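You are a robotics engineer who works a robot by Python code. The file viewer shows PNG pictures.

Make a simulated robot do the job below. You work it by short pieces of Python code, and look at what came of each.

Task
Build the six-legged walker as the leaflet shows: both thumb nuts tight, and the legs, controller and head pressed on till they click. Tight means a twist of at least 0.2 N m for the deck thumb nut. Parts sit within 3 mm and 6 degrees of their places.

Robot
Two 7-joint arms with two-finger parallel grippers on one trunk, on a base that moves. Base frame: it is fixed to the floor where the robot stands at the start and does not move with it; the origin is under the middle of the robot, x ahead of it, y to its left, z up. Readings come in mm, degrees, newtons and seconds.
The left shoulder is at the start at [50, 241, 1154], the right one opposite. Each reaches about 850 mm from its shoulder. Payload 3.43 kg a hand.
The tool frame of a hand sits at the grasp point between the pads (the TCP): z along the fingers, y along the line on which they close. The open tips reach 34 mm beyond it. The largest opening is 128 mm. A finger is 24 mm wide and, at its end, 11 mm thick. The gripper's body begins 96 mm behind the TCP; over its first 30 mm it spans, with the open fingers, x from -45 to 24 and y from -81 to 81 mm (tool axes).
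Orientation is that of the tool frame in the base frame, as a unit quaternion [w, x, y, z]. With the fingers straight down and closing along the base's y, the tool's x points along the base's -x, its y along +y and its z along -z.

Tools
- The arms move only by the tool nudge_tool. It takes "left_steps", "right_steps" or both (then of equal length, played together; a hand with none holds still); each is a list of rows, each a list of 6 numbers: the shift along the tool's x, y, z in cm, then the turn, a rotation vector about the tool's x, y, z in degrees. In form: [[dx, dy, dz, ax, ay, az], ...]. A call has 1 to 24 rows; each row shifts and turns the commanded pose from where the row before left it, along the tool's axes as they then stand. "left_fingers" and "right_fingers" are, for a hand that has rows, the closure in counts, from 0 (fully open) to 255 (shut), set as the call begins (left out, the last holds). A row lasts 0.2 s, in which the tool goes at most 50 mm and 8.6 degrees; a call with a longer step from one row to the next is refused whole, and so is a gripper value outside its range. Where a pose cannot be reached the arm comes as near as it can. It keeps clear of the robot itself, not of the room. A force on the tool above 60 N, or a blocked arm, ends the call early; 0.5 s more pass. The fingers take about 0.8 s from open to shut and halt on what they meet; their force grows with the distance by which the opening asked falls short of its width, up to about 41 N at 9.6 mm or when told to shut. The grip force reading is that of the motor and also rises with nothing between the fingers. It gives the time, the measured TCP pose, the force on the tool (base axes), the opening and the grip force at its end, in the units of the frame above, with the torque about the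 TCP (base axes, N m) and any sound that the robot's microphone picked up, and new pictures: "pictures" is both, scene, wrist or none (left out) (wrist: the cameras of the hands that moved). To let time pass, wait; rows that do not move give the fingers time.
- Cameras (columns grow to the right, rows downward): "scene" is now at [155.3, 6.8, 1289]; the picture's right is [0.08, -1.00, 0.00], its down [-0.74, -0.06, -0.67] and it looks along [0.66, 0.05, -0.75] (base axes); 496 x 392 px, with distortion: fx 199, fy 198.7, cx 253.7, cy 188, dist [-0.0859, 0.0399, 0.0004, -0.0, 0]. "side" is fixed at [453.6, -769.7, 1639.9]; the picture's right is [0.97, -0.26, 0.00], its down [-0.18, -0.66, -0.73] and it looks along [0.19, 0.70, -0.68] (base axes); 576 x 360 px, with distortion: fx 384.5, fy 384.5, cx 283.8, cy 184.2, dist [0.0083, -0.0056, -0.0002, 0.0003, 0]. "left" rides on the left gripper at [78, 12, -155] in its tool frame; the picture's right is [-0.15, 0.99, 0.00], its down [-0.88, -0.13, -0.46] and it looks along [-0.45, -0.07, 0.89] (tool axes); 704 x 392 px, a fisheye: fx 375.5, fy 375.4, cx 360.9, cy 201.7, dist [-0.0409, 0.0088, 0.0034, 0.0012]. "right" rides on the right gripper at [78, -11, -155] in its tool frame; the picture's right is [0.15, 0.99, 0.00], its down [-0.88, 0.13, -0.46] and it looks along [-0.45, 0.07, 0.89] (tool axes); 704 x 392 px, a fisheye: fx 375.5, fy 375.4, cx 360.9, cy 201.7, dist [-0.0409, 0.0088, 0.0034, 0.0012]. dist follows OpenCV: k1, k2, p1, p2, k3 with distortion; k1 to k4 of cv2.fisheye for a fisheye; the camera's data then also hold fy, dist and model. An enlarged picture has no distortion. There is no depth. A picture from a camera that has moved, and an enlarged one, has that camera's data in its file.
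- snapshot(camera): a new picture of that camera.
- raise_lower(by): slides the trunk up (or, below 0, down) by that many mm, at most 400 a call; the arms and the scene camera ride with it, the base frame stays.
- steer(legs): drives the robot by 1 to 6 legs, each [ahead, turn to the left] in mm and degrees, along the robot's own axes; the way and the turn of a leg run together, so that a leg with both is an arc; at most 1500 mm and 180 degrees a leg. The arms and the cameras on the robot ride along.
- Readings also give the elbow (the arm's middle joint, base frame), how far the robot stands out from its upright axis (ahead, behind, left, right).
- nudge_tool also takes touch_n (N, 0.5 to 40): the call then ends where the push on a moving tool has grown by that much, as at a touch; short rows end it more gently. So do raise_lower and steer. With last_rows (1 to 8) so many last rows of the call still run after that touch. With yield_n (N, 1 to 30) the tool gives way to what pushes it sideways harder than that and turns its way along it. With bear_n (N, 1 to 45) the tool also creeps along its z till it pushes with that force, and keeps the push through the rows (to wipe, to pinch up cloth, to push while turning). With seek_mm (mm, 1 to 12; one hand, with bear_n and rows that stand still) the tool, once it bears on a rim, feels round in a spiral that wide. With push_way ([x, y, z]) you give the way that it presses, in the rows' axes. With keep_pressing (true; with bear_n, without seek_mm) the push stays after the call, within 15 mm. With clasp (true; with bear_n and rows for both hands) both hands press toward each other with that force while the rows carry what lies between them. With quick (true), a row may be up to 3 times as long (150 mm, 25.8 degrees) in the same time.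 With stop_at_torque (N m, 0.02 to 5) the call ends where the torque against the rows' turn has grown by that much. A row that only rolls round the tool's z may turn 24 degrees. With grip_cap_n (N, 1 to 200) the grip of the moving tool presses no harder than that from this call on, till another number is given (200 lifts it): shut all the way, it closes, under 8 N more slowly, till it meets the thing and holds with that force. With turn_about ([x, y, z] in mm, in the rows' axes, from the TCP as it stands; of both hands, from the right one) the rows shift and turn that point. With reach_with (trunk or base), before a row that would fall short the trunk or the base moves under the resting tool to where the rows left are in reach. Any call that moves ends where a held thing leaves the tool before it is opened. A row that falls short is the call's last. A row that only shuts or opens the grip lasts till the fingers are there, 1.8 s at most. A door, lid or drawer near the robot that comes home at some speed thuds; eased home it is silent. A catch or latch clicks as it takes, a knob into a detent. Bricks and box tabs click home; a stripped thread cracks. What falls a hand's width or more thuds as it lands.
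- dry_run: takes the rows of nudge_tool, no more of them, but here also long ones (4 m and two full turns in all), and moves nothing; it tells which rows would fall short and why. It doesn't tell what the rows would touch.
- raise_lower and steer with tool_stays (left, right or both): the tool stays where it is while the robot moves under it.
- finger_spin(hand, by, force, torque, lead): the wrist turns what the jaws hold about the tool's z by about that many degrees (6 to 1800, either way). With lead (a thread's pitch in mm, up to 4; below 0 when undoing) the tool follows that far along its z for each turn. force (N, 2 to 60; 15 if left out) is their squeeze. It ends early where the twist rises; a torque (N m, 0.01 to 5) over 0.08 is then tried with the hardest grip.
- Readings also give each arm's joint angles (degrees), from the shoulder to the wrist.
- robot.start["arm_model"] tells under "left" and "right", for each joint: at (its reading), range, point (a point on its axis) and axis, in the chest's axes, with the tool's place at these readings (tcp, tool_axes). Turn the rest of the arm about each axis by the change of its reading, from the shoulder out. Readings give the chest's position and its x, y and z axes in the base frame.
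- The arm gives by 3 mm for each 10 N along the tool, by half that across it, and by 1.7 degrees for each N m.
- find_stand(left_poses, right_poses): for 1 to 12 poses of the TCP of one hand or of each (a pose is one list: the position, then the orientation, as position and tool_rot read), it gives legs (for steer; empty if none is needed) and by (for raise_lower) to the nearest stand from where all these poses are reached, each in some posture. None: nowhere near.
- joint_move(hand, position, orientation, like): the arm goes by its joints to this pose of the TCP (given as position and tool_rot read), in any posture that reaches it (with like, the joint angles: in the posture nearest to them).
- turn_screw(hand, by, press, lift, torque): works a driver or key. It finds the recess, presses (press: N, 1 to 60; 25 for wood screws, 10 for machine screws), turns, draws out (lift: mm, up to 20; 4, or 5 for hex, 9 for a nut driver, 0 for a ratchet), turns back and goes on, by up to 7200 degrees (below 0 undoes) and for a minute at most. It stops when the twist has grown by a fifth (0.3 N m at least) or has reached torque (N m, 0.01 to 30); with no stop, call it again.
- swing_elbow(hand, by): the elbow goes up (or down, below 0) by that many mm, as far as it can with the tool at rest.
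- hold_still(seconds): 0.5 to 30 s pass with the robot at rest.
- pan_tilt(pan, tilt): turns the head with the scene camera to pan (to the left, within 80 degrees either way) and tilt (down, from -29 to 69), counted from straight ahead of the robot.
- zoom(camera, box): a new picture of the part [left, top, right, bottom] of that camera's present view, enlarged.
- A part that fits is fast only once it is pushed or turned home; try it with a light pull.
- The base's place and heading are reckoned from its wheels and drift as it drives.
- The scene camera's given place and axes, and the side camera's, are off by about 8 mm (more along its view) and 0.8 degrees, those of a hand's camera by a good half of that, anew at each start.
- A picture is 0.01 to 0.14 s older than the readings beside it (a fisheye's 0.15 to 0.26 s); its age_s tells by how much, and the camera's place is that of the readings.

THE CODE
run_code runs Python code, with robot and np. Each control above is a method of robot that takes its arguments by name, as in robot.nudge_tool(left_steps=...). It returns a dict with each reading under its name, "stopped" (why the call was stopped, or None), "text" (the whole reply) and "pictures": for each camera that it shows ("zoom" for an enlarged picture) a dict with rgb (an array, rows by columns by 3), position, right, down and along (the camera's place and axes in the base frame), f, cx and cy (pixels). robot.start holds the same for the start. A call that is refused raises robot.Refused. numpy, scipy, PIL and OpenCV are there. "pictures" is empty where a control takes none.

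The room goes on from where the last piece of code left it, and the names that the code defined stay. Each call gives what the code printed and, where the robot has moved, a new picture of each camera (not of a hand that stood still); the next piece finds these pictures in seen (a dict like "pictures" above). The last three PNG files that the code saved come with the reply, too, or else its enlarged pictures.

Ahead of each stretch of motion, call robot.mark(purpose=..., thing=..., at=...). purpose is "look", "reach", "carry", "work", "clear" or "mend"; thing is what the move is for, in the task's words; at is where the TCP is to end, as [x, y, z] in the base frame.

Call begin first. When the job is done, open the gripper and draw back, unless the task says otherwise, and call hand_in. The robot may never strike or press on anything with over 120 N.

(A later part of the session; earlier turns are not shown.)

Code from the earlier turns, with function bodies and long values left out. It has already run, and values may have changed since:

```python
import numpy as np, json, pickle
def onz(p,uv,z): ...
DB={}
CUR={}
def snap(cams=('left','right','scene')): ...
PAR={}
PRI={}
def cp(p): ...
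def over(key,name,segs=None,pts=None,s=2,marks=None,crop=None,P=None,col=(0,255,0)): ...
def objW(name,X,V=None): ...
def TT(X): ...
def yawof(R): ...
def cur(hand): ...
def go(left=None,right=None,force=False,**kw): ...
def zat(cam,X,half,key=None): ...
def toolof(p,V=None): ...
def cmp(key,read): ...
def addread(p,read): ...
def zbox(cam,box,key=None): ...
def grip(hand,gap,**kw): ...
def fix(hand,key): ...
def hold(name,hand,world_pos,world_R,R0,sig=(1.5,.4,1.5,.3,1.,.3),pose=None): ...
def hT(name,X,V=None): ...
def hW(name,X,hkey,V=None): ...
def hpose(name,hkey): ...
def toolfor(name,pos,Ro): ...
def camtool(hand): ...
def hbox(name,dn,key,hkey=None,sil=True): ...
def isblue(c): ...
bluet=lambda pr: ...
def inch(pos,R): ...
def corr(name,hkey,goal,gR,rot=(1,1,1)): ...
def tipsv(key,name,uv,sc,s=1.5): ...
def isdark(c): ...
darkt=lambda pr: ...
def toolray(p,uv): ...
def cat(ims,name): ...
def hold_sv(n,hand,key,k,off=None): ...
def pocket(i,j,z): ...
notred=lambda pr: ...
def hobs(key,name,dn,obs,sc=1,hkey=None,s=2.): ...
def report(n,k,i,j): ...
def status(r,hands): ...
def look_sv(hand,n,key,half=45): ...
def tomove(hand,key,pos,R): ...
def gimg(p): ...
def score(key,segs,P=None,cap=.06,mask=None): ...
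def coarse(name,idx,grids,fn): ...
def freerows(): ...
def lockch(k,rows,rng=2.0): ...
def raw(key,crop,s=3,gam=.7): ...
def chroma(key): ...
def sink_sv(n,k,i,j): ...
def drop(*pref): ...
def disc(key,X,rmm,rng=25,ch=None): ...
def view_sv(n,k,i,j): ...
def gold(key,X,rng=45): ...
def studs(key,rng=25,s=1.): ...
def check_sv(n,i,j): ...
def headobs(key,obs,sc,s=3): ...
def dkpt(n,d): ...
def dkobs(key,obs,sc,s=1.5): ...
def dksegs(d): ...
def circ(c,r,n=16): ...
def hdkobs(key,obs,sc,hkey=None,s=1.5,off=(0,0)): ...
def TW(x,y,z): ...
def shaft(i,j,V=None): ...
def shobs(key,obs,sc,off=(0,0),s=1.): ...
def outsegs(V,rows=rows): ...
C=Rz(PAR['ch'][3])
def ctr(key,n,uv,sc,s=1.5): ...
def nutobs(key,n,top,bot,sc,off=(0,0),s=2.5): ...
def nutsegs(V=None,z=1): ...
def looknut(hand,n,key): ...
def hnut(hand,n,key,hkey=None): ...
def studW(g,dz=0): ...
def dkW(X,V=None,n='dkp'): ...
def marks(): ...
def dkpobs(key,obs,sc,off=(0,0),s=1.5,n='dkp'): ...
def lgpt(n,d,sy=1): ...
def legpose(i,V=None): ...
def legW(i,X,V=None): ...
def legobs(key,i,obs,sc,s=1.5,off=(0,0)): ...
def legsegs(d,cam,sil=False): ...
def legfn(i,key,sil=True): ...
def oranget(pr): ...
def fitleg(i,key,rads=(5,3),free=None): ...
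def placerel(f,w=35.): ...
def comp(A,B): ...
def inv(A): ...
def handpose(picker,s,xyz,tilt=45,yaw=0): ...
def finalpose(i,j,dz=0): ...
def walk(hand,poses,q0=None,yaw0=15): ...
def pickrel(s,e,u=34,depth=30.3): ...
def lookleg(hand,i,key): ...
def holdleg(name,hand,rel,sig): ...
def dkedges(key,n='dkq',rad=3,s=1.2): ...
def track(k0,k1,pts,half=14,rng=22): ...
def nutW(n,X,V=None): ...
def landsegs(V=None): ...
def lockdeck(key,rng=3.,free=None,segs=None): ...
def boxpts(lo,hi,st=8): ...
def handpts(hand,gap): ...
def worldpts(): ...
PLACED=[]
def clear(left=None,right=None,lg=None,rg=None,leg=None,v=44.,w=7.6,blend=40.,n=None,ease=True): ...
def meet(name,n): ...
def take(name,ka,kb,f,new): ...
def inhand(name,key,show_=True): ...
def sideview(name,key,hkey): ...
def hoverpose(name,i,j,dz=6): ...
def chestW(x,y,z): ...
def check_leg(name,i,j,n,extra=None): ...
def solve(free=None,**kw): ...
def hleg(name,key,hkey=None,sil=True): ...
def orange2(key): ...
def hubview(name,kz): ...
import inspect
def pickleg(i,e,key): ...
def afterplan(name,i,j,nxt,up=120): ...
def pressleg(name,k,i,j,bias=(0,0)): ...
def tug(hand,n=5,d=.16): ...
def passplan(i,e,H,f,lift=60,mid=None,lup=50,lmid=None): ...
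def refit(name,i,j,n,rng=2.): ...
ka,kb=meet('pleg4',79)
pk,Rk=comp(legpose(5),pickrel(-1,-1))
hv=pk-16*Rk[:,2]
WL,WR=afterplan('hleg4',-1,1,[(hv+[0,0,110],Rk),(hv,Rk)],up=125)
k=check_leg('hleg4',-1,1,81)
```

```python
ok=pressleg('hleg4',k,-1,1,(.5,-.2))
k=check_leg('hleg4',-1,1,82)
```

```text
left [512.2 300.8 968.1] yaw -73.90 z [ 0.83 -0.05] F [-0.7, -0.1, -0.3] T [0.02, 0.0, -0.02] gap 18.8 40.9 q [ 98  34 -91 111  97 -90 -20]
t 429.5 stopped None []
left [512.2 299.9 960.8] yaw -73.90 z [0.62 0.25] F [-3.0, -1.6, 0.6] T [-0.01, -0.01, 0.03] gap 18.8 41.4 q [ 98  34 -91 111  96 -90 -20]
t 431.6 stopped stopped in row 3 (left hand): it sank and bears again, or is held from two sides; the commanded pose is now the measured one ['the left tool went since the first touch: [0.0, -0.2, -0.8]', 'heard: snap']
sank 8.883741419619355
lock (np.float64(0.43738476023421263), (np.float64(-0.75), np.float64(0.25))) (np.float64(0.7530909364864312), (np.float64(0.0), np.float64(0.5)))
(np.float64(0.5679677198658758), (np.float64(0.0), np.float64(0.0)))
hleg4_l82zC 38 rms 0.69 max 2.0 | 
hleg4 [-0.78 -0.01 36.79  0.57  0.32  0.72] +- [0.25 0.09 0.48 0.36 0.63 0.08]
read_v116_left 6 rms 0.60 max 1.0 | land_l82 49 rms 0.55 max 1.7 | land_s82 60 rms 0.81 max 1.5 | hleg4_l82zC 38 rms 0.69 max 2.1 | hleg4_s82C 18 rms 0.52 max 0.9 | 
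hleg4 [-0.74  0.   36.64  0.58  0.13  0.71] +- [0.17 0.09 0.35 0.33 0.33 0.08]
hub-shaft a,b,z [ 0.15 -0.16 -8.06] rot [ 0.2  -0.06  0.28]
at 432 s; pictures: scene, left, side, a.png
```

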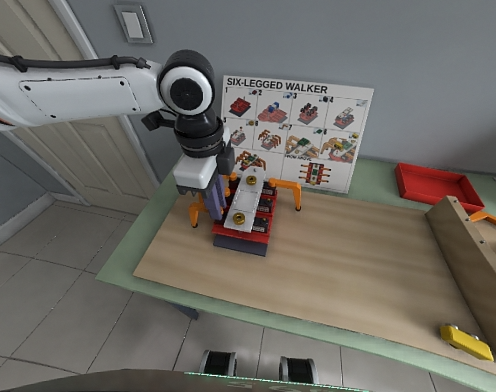

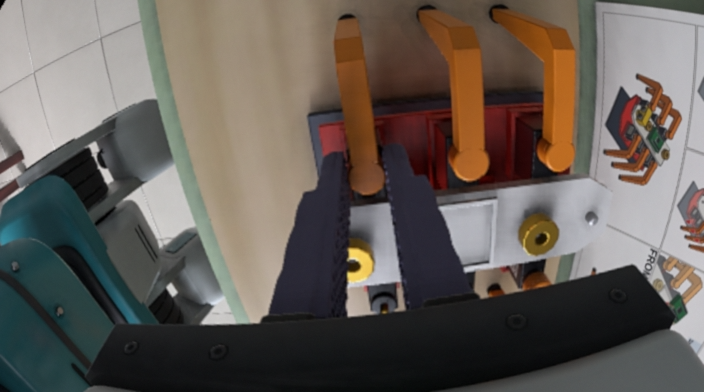

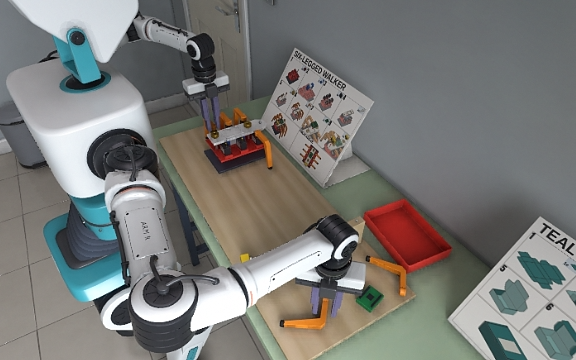

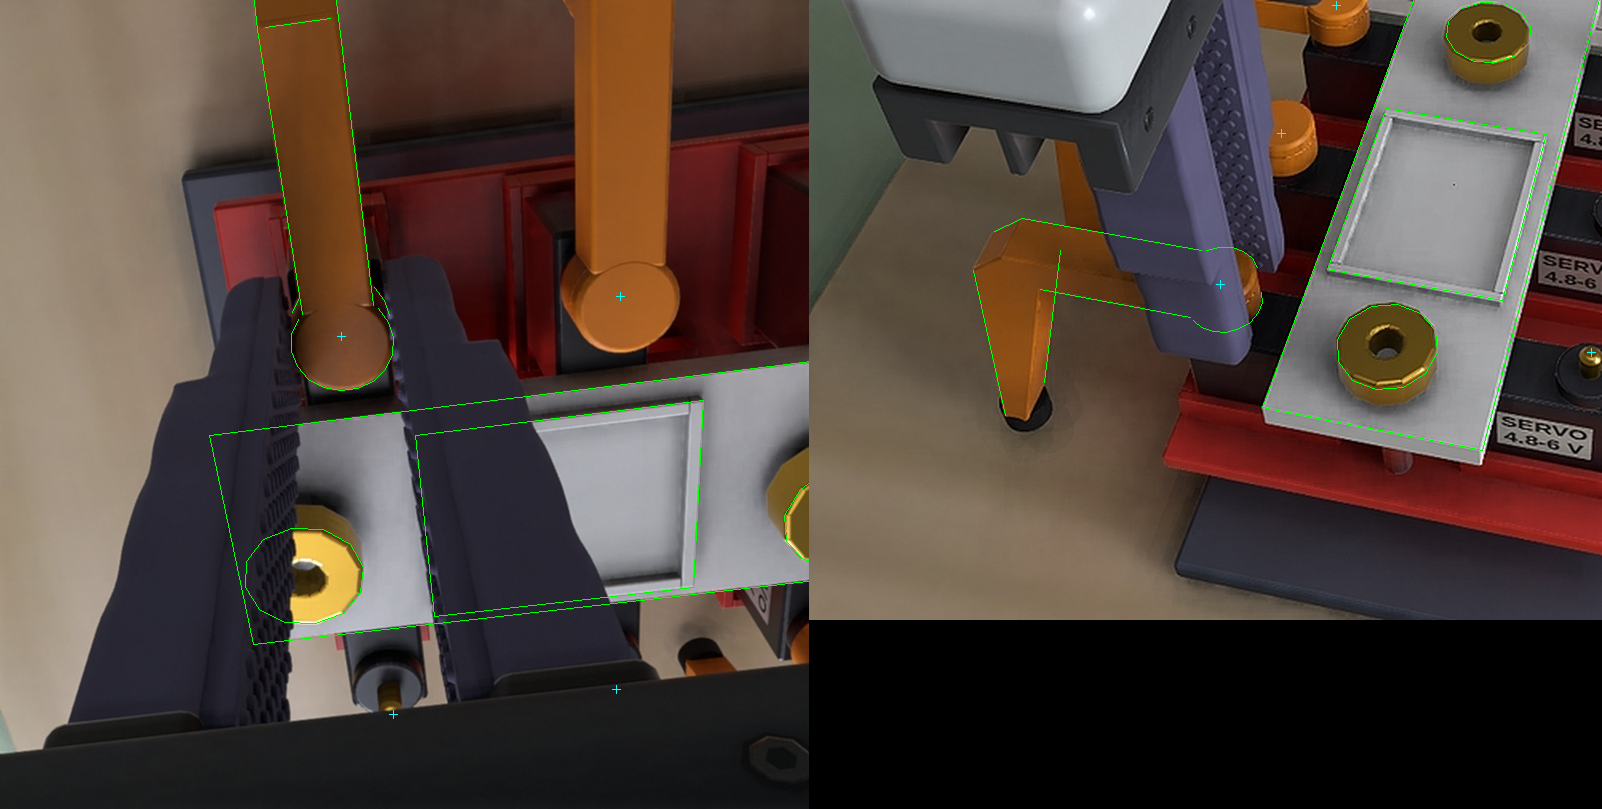

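```python
r=tug('left');assert r['stopped']
robot.mark(purpose='clear',thing='leg',at=(cur('left')[0]+[0,0,45]).tolist())
grip('left',29,pictures='none');PLACED.append((-1,1))
zat('right',objW('ctl',[0,0,8])[0],55,'r83c');zat('right',legW(6,[20,0,-10])[0],80,'r83l')
lookleg('right',5,'r83')
pickleg(5,-1,'r83')
for xyz,yw in(([380,-10,1060],-25),([380,-10,1060],0)):
    H5=handpose('right',-1,xyz,45,yw)
    WR,WL=passplan(5,-1,H5,-1,115);print(WR[-1][0],WL[-1][0])
    clear(WL,WR,leg='pleg5',v=32,blend=30,lg=36);go(WL,WR,v=32,blend=30,dry=True)
cat([raw('r83c'),raw('r83l')],'a.png')
```

```text
left [512.2 299.9 960.8] yaw -73.90 z [0.78 0.27] F [-0.8, -0.9, -1.2] T [-0.03, 0.0, 0.0] gap 18.8 41.4 q [ 97  34 -91 111  96 -90 -20]
t 432.7 stopped stopped in row 3 (left hand): the force on the tool changed by as much as was asked; the commanded pose now lies on the row's line, as far along as the tool got []
rose 0.0
left [513.5 299.8 961.3] yaw -73.90 z [0.78 0.27] F [-0.1, -0.7, 0.6] T [0.0, -0.02, -0.01] gap 28.9 0.1 q [ 97  34 -91 111  96 -90 -20]
t 433.4 stopped None []
(np.float64(0.4723239774822172), (np.float64(-0.3000000000000016), np.float64(-0.6000000000000014)))
read_v118_right 6 rms 0.76 max 1.3 | leg5e_r83C 14 rms 0.66 max 1.1 | 
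tool in leg [ 34.07 -47.01   6.5 ]
right [ 661.3 -366.5  868.8] yaw -116.92 z [0.82 2.39] F [-0.3, -0.5, 0.6] T [0.0, -0.02, 0.0] gap 29.6 0.0 q [ 83 108 -95 107 -89  77 -41]
t 434.5 stopped None []
right [ 661.3 -366.5  868.8] yaw -116.92 z [0.92 2.45] F [-0.1, 0.6, 0.2] T [-0.01, 0.03, -0.01] gap 11.9 41.3 q [ 83 108 -95 107 -89  77 -41]
t 435.3 stopped None []
[ 571.85  163.38 1085.74] [ 539.42  238.46 1117.28]
hands [528, 528, 528, 527, 512, 473, 436, 403, 374, 349, 326, 301, 279, 262, 230, 195, 161, 129, 99, 74, 51, 32, 25]
L-world [2, 10, 26, 38, 44, 49, 53, 58, 63, 67, 71, 76, 81, 86, 91, 97, 102, 108, 114, 120, 126, 130, 132]
R-world [72, 84, 84, 84, 76, 51, 42, 33, 26, 27, 34, 52, 75, 99, 124, 151, 161, 146, 129, 114, 97, 82, 78]
board [6, 29, 61, 92, 113, 114, 115, 116, 117, 118, 119, 121, 123, 125, 128, 131, 135, 139, 144, 150, 156, 161, 163]
23 rows every row is in reach
left sim [ 96.36  39.08 -75.93  94.08 133.9  -81.9   35.04] 0.002068218044954975
right sim [ 87.45  49.98 -66.58 128.11 -89.1   64.18 -74.53] 0.0017487453906971746
[ 576.23  179.26 1085.74] [ 515.11  233.6  1117.28]
hands [528, 528, 528, 527, 503, 467, 435, 407, 383, 364, 342, 321, 304, 271, 238, 207, 177, 149, 122, 97, 72, 49, 32, 25]
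L-world [2, 12, 30, 41, 46, 50, 55, 59, 63, 67, 70, 75, 79, 84, 88, 93, 99, 104, 109, 115, 120, 126, 130, 132]
R-world [74, 84, 84, 84, 70, 47, 42, 35, 27, 26, 29, 43, 63, 87, 110, 136, 164, 145, 127, 112, 93, 70, 61, 62]
board [8, 36, 68, 100, 113, 114, 115, 116, 116, 117, 118, 119, 120, 122, 124, 127, 130, 134, 138, 143, 149, 155, 161, 163]
24 rows every row is in reach
left sim [100.78  52.14 -77.96 116.83 123.17 -63.42  65.7 ] 0.0010769583481942196
right sim [  85.86   44.21  -66.99  110.8   -67.95   68.25 -113.66] 0.0009739984857011841
Traceback (most recent call last):
  File "code132", line 11, in <module>
    cat([raw('r83c'),raw('r83l')],'a.png')
         ~~~^^^^^^^^
TypeError: raw() missing 1 required positional argument: 'crop'
at 435 s; pictures: scene, right, left, side, 531_zoom.png, 532_zoom.png, 533_zoom.png
```

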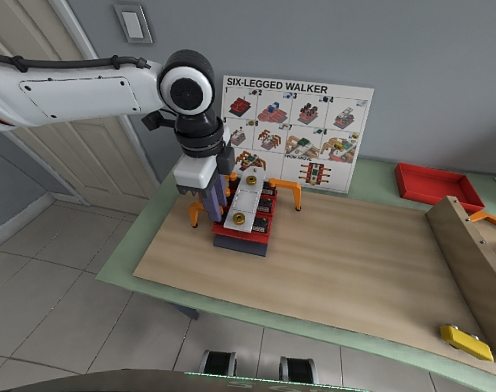

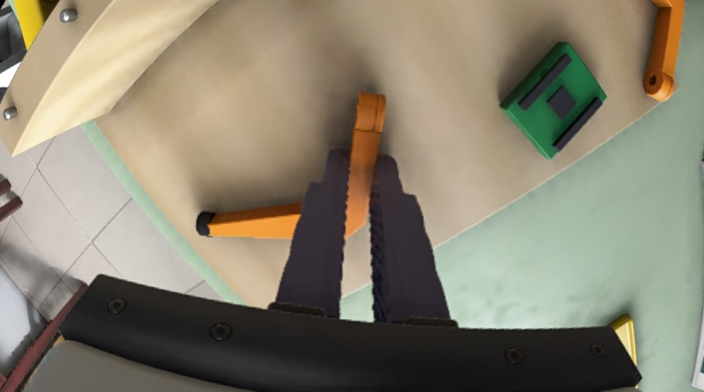

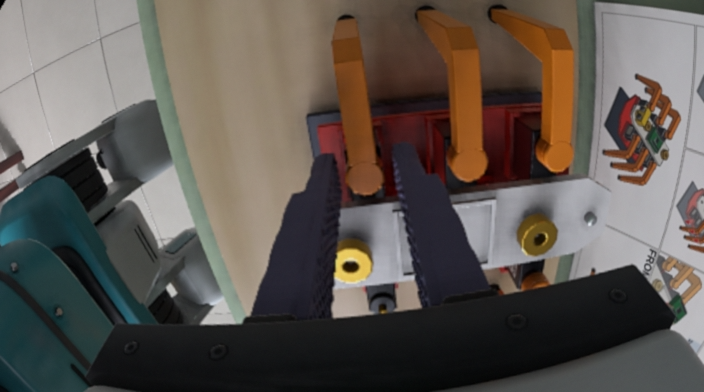

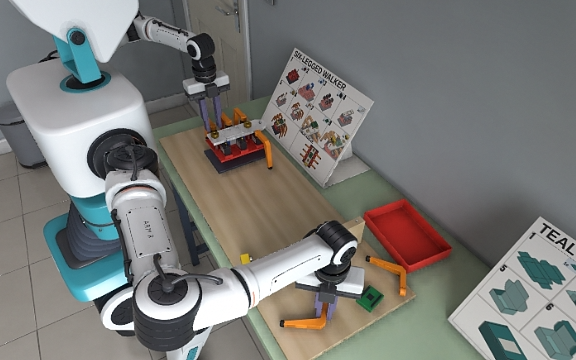

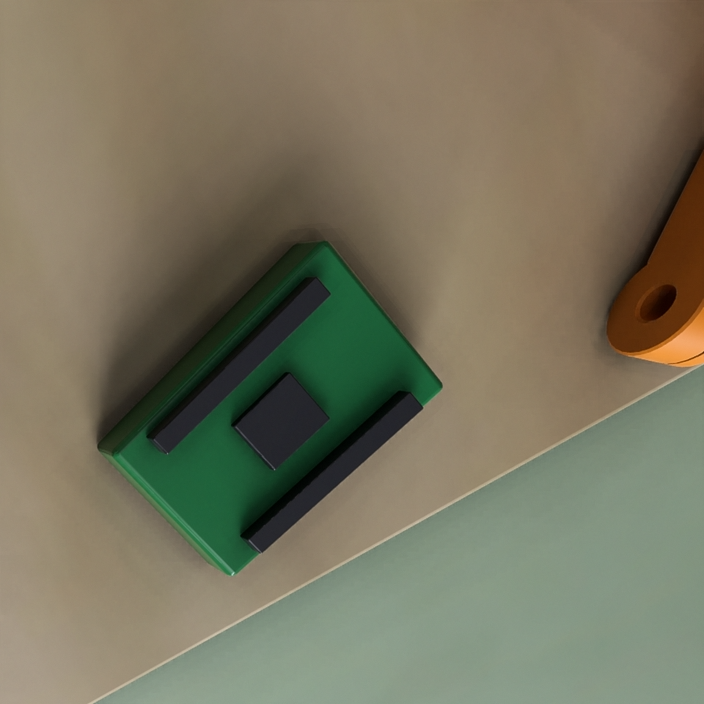

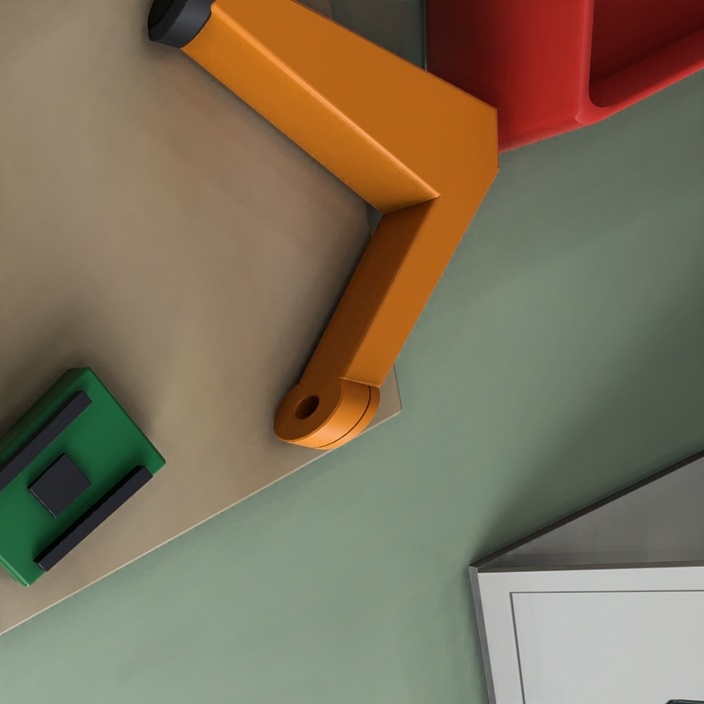

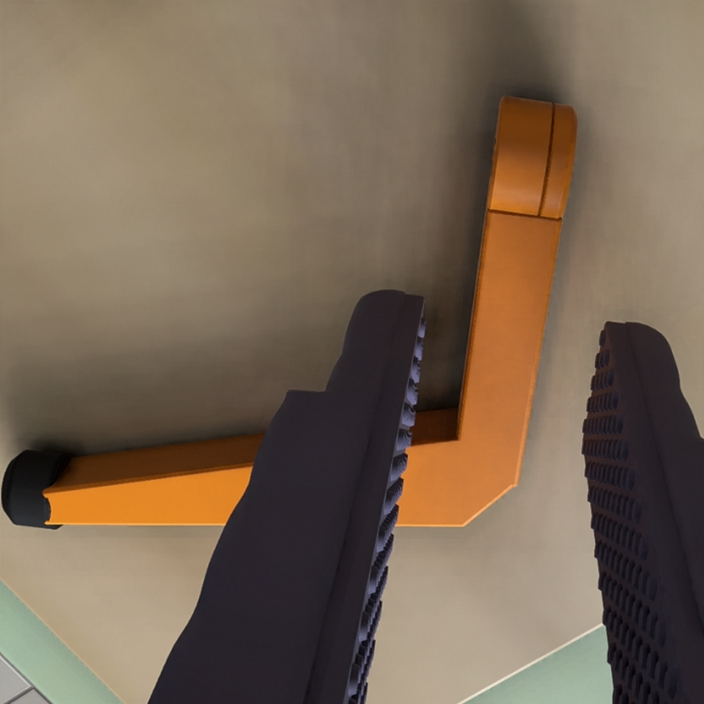

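```python
H5=handpose('right',-1,[380,-10,1060],45,-25)
WR,WL=passplan(5,-1,H5,-1,115)
robot.mark(purpose='carry',thing='leg',at=WR[-1][0].tolist())
r=go(WL,WR,v=32,blend=30,lg=36)
ka,kb=meet('pleg5',84)
```

```text
left [ 539.6  239.2 1117.8] yaw -1.05 z [ -1.05 -40.7 ] F [0.7, 0.2, -0.6] T [-0.01, 0.01, 0.0] gap 36.0 0.0 q [101  39 -82  93 138 -80  33]
right [ 571.7  162.5 1085.9] yaw -1.30 z [ 0.8  40.45] F [-0.2, 0.2, -0.9] T [-0.02, 0.04, 0.03] gap 11.9 41.0 q [ 97  52 -76 128 -86  58 -75]
t 440.4 stopped None []
(np.float64(0.34799624220211994), (np.float64(0.7999999999999989), np.float64(-0.8000000000000007)))
read_v119_right 6 rms 0.76 max 1.1 | read_v120_left 6 rms 0.26 max 0.5 | pleg5_r84aC 18 rms 0.81 max 2.5 | pleg5_l84bC 24 rms 0.23 max 0.6 | pleg5_s84mC 12 rms 0.84 max 1.3 | 
pleg5 [35.15 -6.16 29.02  0.29  1.81  0.14] +- [0.4  0.09 0.5  0.32 0.5  0.19]
taker in leg [ 1.56  1.63 81.52] axis [ 0.  0. -1.] x [-1.    0.02 -0.  ]
at 440 s; pictures: scene, right, left, side, a.png
```

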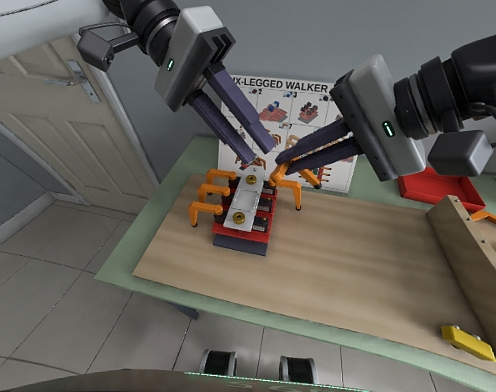

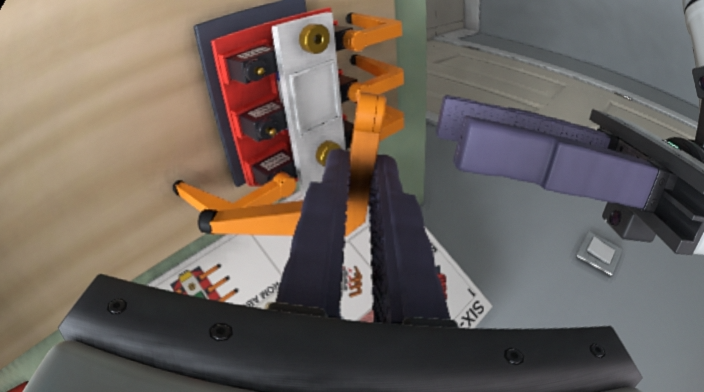

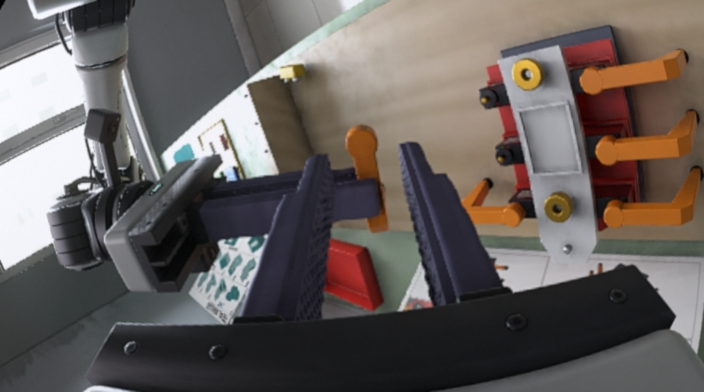

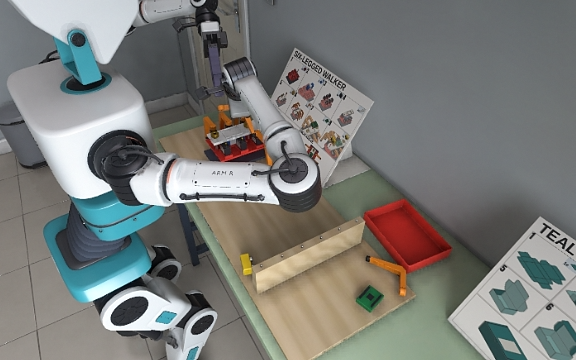

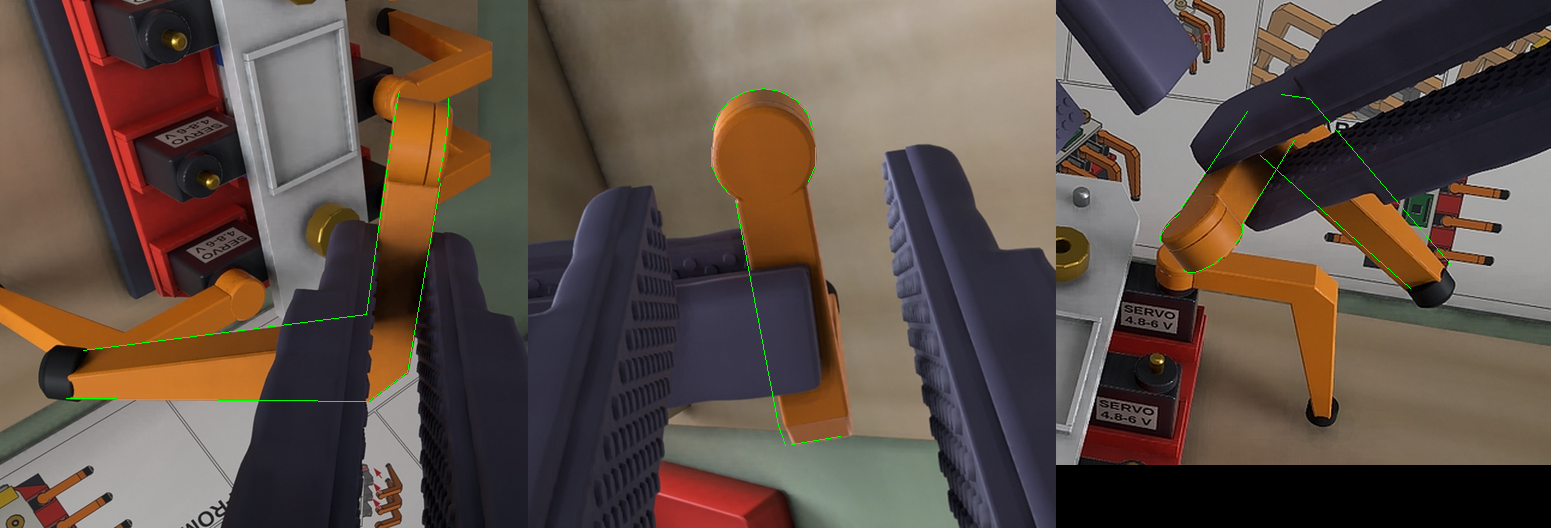

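```python
take('pleg5',ka,kb,-1,'hleg5')
im0=inhand('hleg5','l85z')
for nm,uv,z in(('leaflet corner',(472,567),826),('board corner',(400,410),831),('tray bottom corner',(427,75),826),('tray rim',(500,152),826),('tray rim hi',(590,122),870)):
    print(nm,TT(onz(cp(DB['r83l']),np.array([uv],float),z)))
cat([im0,over('r83l',None,legfn(6,'r83l')(PAR),s=1)],'a.png')
pk,Rk=comp(legpose(6),pickrel(1,1));hv=pk-16*Rk[:,2];print(TT(pk),TT(pk+Rk@np.array([12,23,34])),TT(pk+Rk@np.array([12,-23,34])))
WL,WR=afterplan('hleg5',0,-1,[(hv+[-25,5,105],Rk),(hv,Rk)],up=110)
print(WL[-1][0],yawof(WL[-1][1]))
clear(WL,WR,leg='hleg5',v=32,blend=30);go(WL,WR,v=32,blend=30,dry=True)
```

```text
left [ 536.6  205.1 1086.7] yaw -0.38 z [ -1.12 -40.71] F [0.0, -0.8, 0.3] T [-0.01, 0.04, -0.01] gap 36.0 0.0 q [ 98  38 -83  98 135 -73  36]
t 441.8 stopped None []
left [ 536.4  204.6 1087.1] yaw -0.53 z [ -1.27 -40.71] F [0.1, -0.3, 0.7] T [0.03, 0.0, -0.01] gap 19.1 41.0 q [ 98  38 -83  98 135 -73  36]
t 442.5 stopped None []
holder F [0.2, 0.9, -0.7]
right [ 572.   162.4 1085.6] yaw -1.08 z [ 0.71 40.45] F [0.6, 0.5, 0.5] T [-0.02, 0.02, -0.02] gap 35.8 0.1 q [ 96  52 -76 128 -85  58 -76]
t 443.3 stopped None []
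left [ 536.4  205.  1086.7] yaw -0.42 z [ -1.22 -40.71] F [1.3, -0.1, 0.2] T [-0.02, 0.02, -0.01] gap 19.1 41.1 q [ 98  38 -83  98 135 -73  36]
t None stopped None ['']
(np.float64(0.3982209173701072), (np.float64(0.0), np.float64(-1.5)))
hleg5_l85zC 16 rms 0.40 max 0.9 | 
hleg5 [-0.33  0.11 36.68  0.2   0.11 -0.89] +- [0.33 0.12 0.88 0.47 0.95 0.44]
leaflet corner [[ 780.88 -666.07  826.  ]]
board corner [[ 763.09 -590.83  831.  ]]
tray bottom corner [[ 786.8  -507.01  826.  ]]
tray rim [[ 801.57 -536.6   826.  ]]
tray rim hi [[ 773.6  -527.45  870.  ]]
[[ 758.61 -547.56  869.27]] [[ 782.22 -556.14  834.66]] [[ 749.57 -523.74  834.92]]
[591.22 215.72 973.66] -75.83523427592112
hands [6, 24, 49, 68, 76, 91, 112, 137, 164, 192, 216, 237, 256, 278, 296, 320, 347, 379, 411, 439, 445, 449, 453, 455]
L-world [75, 68, 67, 68, 68, 68, 68, 68, 67, 66, 65, 64, 62, 60, 57, 55, 52, 47, 41, 39, 39, 22, 10, 5]
R-world [121, 144, 162, 161, 166, 175, 181, 193, 189, 161, 134, 110, 88, 73, 66, 61, 61, 73, 93, 108, 109, 108, 91, 86]
board [158, 152, 151, 150, 149, 148, 147, 146, 145, 143, 142, 140, 139, 137, 136, 134, 133, 128, 110, 88, 66, 43, 27, 20]
24 rows every row is in reach
left sim [105.14  11.76 -99.1   88.91 104.87 -84.36 -24.26] 0.0031218622341943657
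right sim [ 87.18  62.45 -93.37  46.1  -88.61  86.6  -52.87] 0.0010156810669450173
at 443 s; pictures: scene, right, left, side, a.png
```

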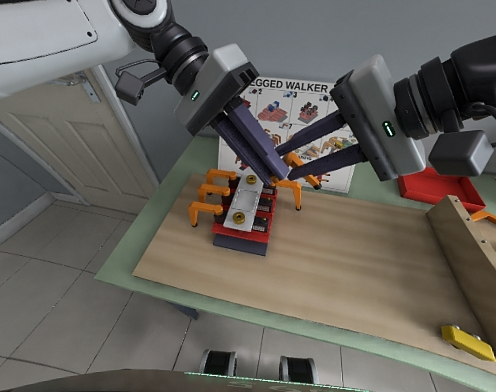

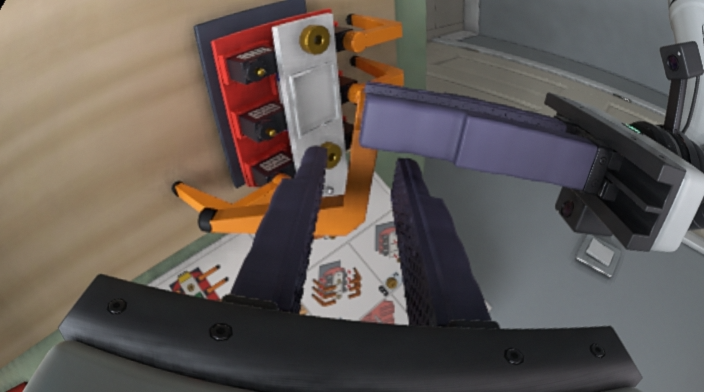

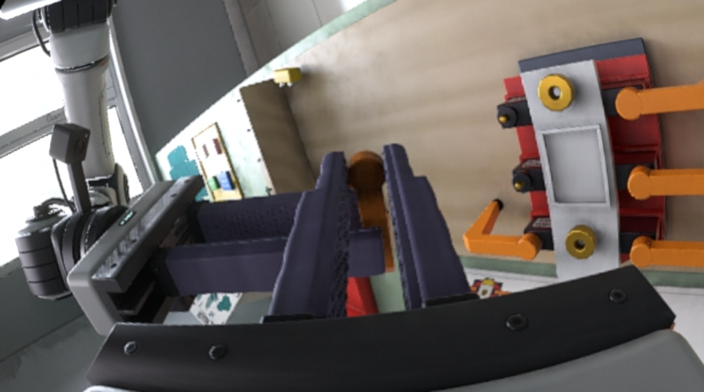

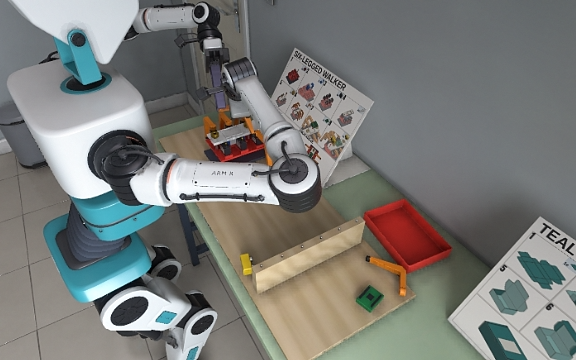

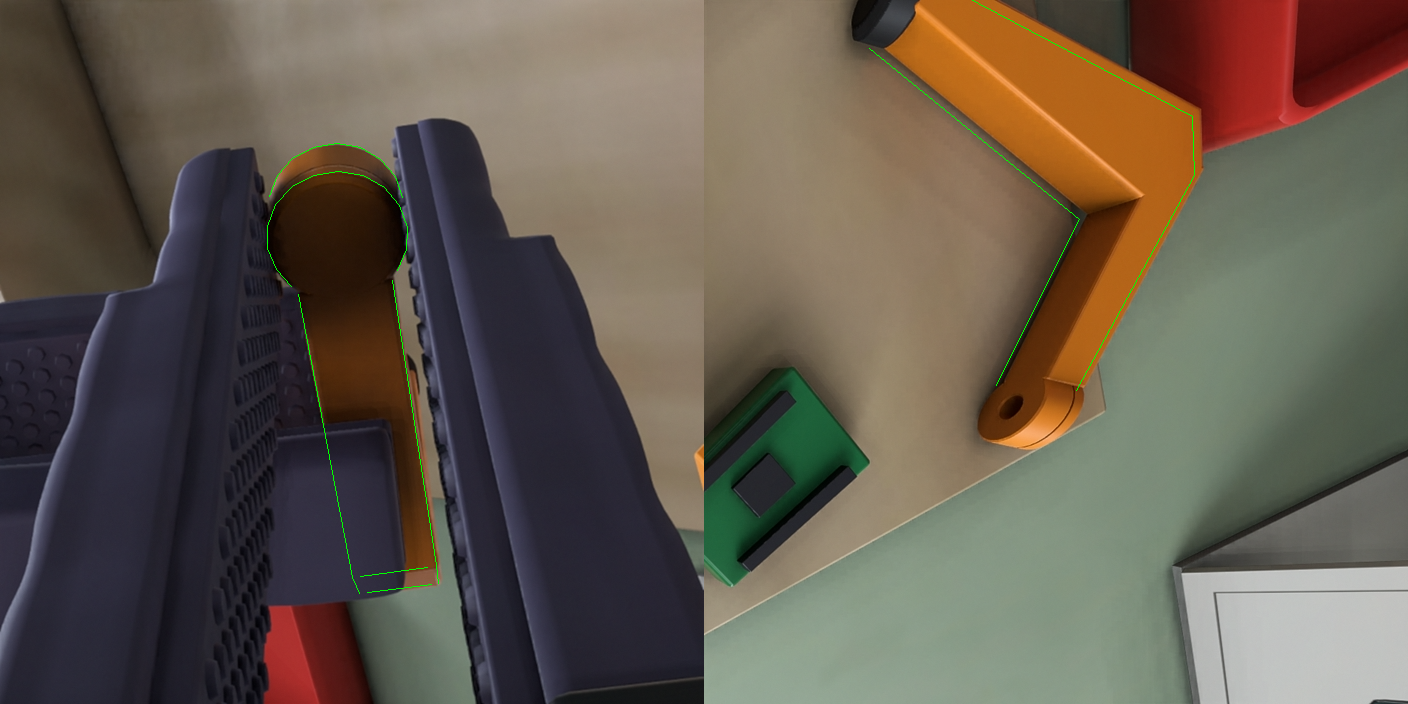

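```python
snap(('side',));zbox('side',[430,190,576,340],'sdL')
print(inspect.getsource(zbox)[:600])
print(TT(onz(cp(DB['sdL']),np.array([[10,10.]]),1081)))
P=CUR['side']
for uv,z in(((447,320),826),((540,217),1081)):
    try: print(TT(onz(cp(P),np.array([uv],float),z)))
    except Exception as e: print(e)
B=np.array([[x,y,-96] for x in(-45,24) for y in(-81,81)]);print(TT(B@Rk.T+pk))
```

```text
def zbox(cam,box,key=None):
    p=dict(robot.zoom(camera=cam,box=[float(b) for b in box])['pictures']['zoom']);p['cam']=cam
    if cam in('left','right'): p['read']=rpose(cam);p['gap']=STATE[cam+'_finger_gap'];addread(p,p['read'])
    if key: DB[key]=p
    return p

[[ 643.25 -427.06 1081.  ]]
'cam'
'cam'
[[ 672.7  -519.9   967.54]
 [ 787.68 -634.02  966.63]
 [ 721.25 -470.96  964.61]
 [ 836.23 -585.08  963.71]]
at 443 s; pictures: 558_zoom.png
```

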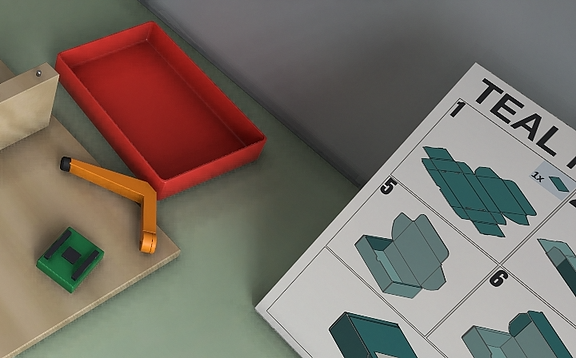

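```python
c=cp(DB['sdL'])
for uv,z in(((255,308),826),((476,63),1081),((476,63),1040),((160,183),850),((160,183),860),((160,198),826),((57,57),855),((181,252),831)):
    print(uv,z,TT(onz(c,np.array([uv],float),z)))
```

```text
(255, 308) 826 [[ 781.3  -672.17  826.  ]]
(476, 63) 1081 [[ 936.28 -670.96 1081.  ]]
(476, 63) 1040 [[ 987.35 -657.1  1040.  ]]
(160, 183) 850 [[ 787.76 -531.36  850.  ]]
(160, 183) 860 [[ 780.84 -535.52  860.  ]]
(160, 198) 826 [[ 791.05 -535.33  826.  ]]
(57, 57) 855 [[ 805.61 -342.54  855.  ]]
(181, 252) 831 [[ 760.81 -594.64  831.  ]]
at 443 s; pictures: none, as the robot has not moved
```

```python
WL,WR=afterplan('hleg5',0,-1,[(hv+[-25,5,105],Rk),(hv+[0,0,4],Rk)],up=85)
WL[-1]=(WL[-1][0]+C@np.array([.3,0,0]),WL[-1][1])
clear(WL,WR,leg='hleg5',v=32,blend=30)
robot.mark(purpose='carry',thing='leg',at=(WL[-1][0]-[0,0,13]).tolist())
r=go(WL,WR,v=32,blend=30,rg=26)
k=check_leg('hleg5',0,-1,86)
lookleg('right',6,'r86').save('b.png')
```

```text
hands [6, 23, 49, 70, 79, 94, 115, 140, 166, 194, 218, 237, 255, 278, 303, 326, 353, 383, 411, 438, 444, 449, 453, 455]
L-world [75, 68, 66, 66, 65, 64, 63, 63, 61, 60, 59, 57, 55, 53, 51, 49, 46, 43, 41, 39, 39, 21, 10, 5]
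R-world [120, 142, 162, 161, 165, 174, 181, 192, 191, 163, 136, 111, 90, 74, 66, 62, 61, 72, 92, 108, 109, 108, 94, 89]
board [158, 152, 149, 147, 145, 142, 140, 137, 135, 132, 129, 126, 123, 121, 118, 115, 112, 109, 102, 84, 63, 42, 26, 21]
left [593.3 217.2 972. ] yaw -75.62 z [-0.07 -0.09] F [-0.7, 0.3, -0.4] T [0.03, 0.0, 0.0] gap 19.1 41.1 q [100  12 -93  88  99 -89 -23]
right [ 873.2 -331.8  890.3] yaw -119.74 z [-1.41 -2.14] F [0.1, 0.2, 0.0] T [-0.04, -0.02, 0.03] gap 25.7 0.1 q [ 83  63 -84  48 -94  89 -52]
t 448.6 stopped None []
lock (np.float64(0.8104000159740123), (np.float64(-0.25), np.float64(1.25))) (np.float64(0.7876180609765443), (np.float64(0.25), np.float64(0.25)))
(np.float64(0.5452806074604424), (np.float64(0.25), np.float64(0.0)))
hleg5_l86zC 25 rms 0.52 max 1.4 | 
hleg5 [-0.    0.05 36.37  0.14 -0.56 -1.3 ] +- [0.21 0.1  0.46 0.37 0.25 0.17]
read_v123_left 6 rms 1.19 max 2.5 | land_l86 104 rms 0.60 max 1.3 | land_s86 67 rms 0.78 max 1.8 | hleg5_l86zC 25 rms 0.74 max 1.4 | hleg5_s86C 16 rms 0.93 max 2.0 | 
hleg5 [-0.05  0.01 36.48  0.33 -0.27 -1.15] +- [0.13 0.09 0.26 0.36 0.17 0.16]
hub-shaft a,b,z [1.34 0.2  3.68] rot [-0.26  0.38  0.44]
(np.float64(0.5212371978723468), (np.float64(-0.6000000000000014), np.float64(-2.1000000000000005)))
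read_v125_right 6 rms 1.58 max 3.8 | leg6e_r86C 12 rms 0.47 max 1.0 | 
tool in leg [34.73 50.95  3.43]
at 449 s; pictures: scene, right, left, side, a.png, b.png
```

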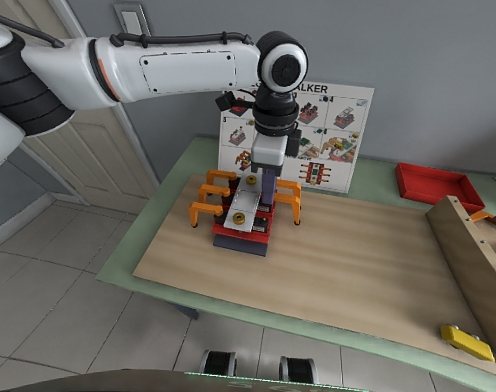

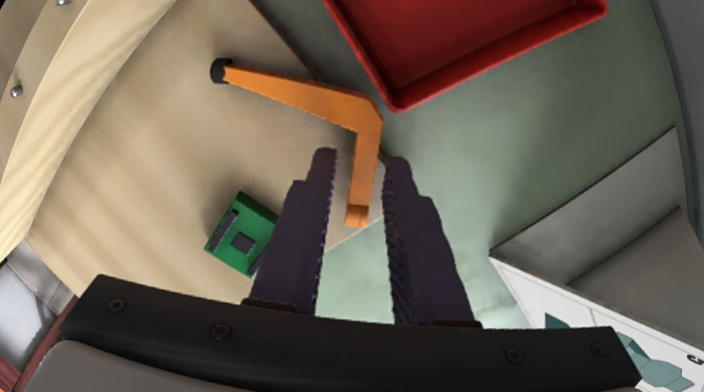

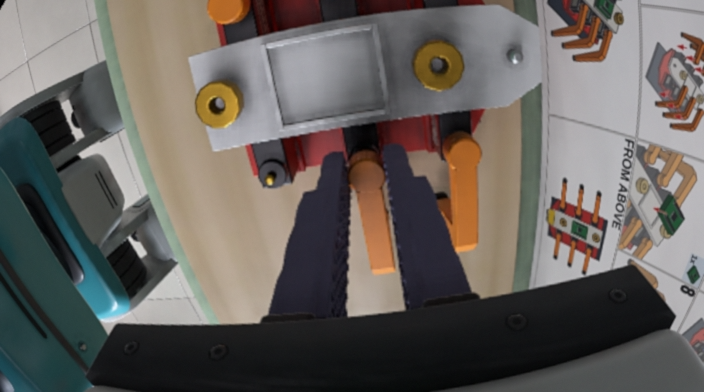

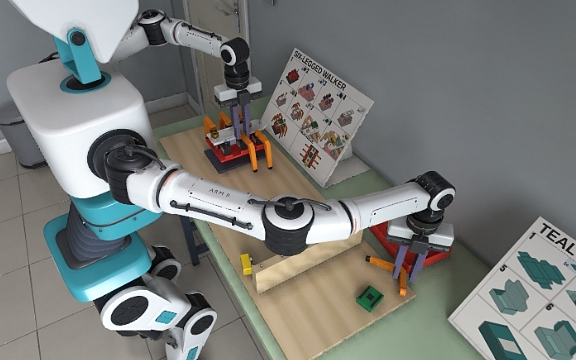

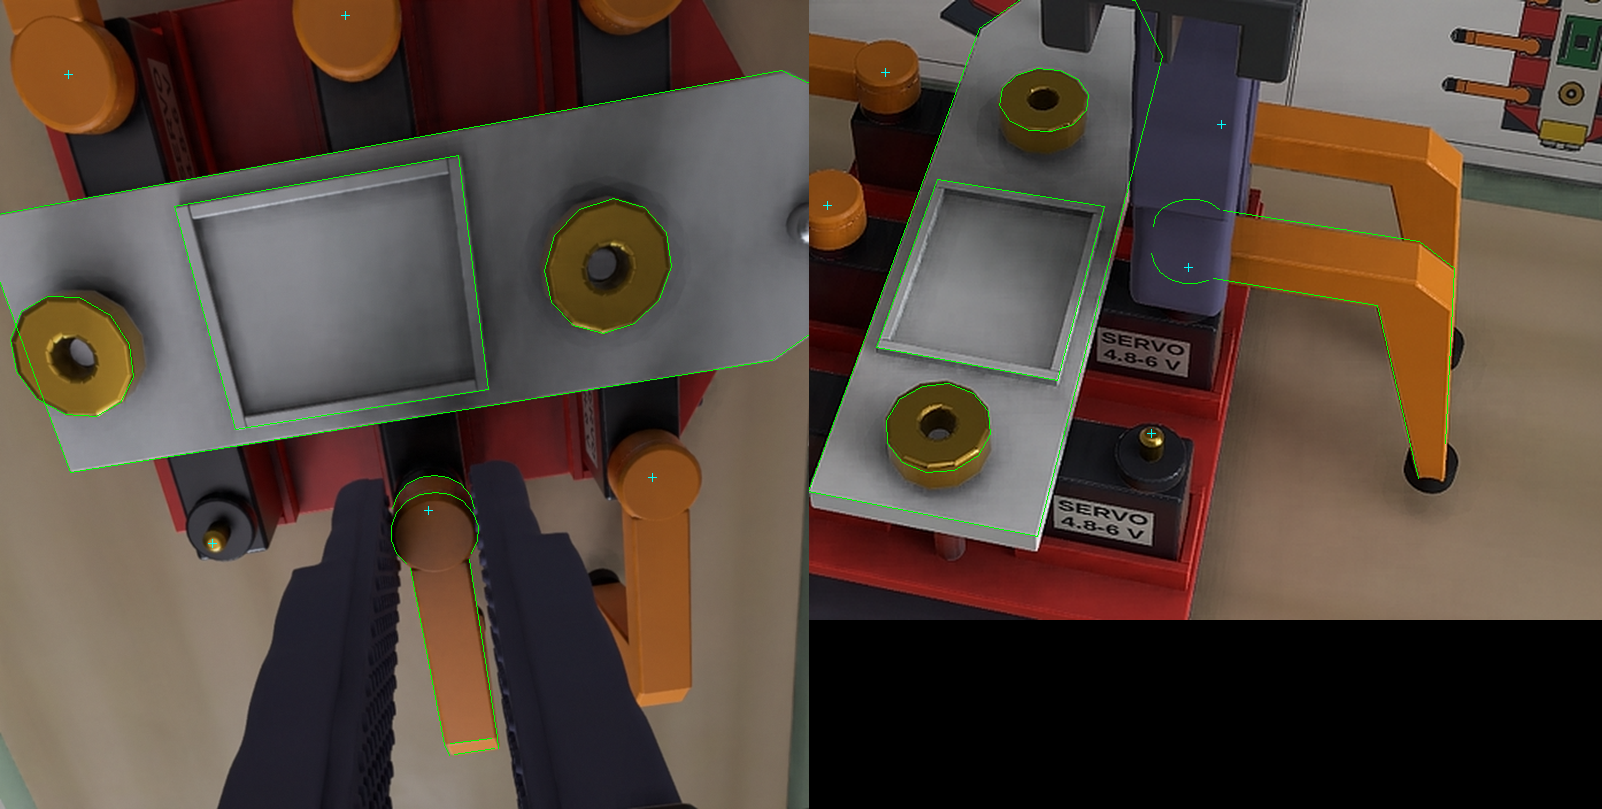

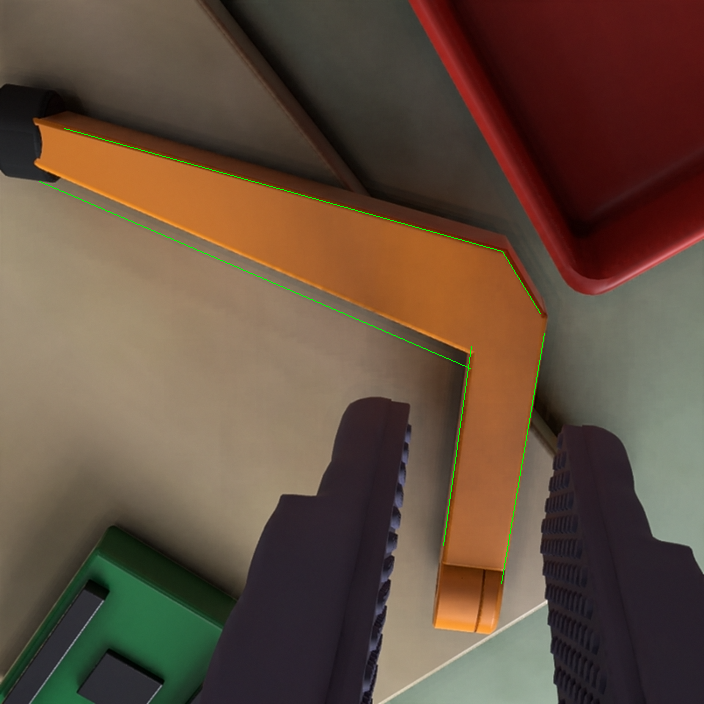

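```python
ok=pressleg('hleg5',k,0,-1,(.3,0))
k=check_leg('hleg5',0,-1,87)
drop('leg6');u=legpose(6)[1][:,0];PAR['leg6'][:2]+=2.6*u[:2];PRI['leg6']=(PAR['leg6'].copy(),PRI['leg6'][1]);print(PRI['leg6'])
lookleg('right',6,'r87').save('b.png')
```

```text
left [591.3 215.8 970. ] yaw -76.19 z [0.33 0.61] F [0.7, 0.9, 0.1] T [0.01, 0.0, 0.01] gap 19.1 40.9 q [100  12 -93  89  99 -89 -23]
t 449.3 stopped None []
left [592.7 216.2 962.2] yaw -76.19 z [-0.2  0.3] F [-2.2, -0.8, 0.7] T [-0.06, -0.01, 0.05] gap 19.1 41.2 q [ 98  12 -93  89  98 -89 -23]
t 451.3 stopped stopped in row 3 (left hand): it sank and bears again, or is held from two sides; the commanded pose is now the measured one ['the left tool went since the first touch: [0.5, 0.5, -0.7]', 'heard: snap']
sank 7.3220620012623385
lock (np.float64(0.7169021521245688), (np.float64(-0.75), np.float64(1.0))) (np.float64(0.7652822094273137), (np.float64(0.0), np.float64(0.5)))
(np.float64(0.6738870779391037), (np.float64(0.0), np.float64(0.0)))
hleg5_l87zC 36 rms 0.45 max 1.6 | 
hleg5 [ 0.11  0.   35.95  0.28 -0.71 -1.37] +- [0.18 0.08 0.43 0.36 0.23 0.15]
read_v126_left 6 rms 1.31 max 2.1 | land_l87 101 rms 0.61 max 1.4 | land_s87 65 rms 0.72 max 1.9 | hleg5_l87zC 36 rms 0.55 max 1.8 | hleg5_s87C 16 rms 0.77 max 1.2 | 
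hleg5 [ 0.01 -0.03 36.21  0.4  -0.6  -1.27] +- [0.11 0.07 0.25 0.35 0.16 0.15]
hub-shaft a,b,z [ 0.36 -0.11 -7.01] rot [-0.21  0.52  0.01]
(array([ 852.89, -357.84,   60.28]), array([40., 40., 30.]))
(np.float64(0.49884159405647926), (np.float64(-0.3000000000000016), np.float64(-2.7)))
read_v128_right 6 rms 0.55 max 1.0 | leg6e_r87C 15 rms 0.94 max 1.8 | 
tool in leg [32.32 51.28  3.28]
at 451 s; pictures: scene, left, side, a.png, b.png
```

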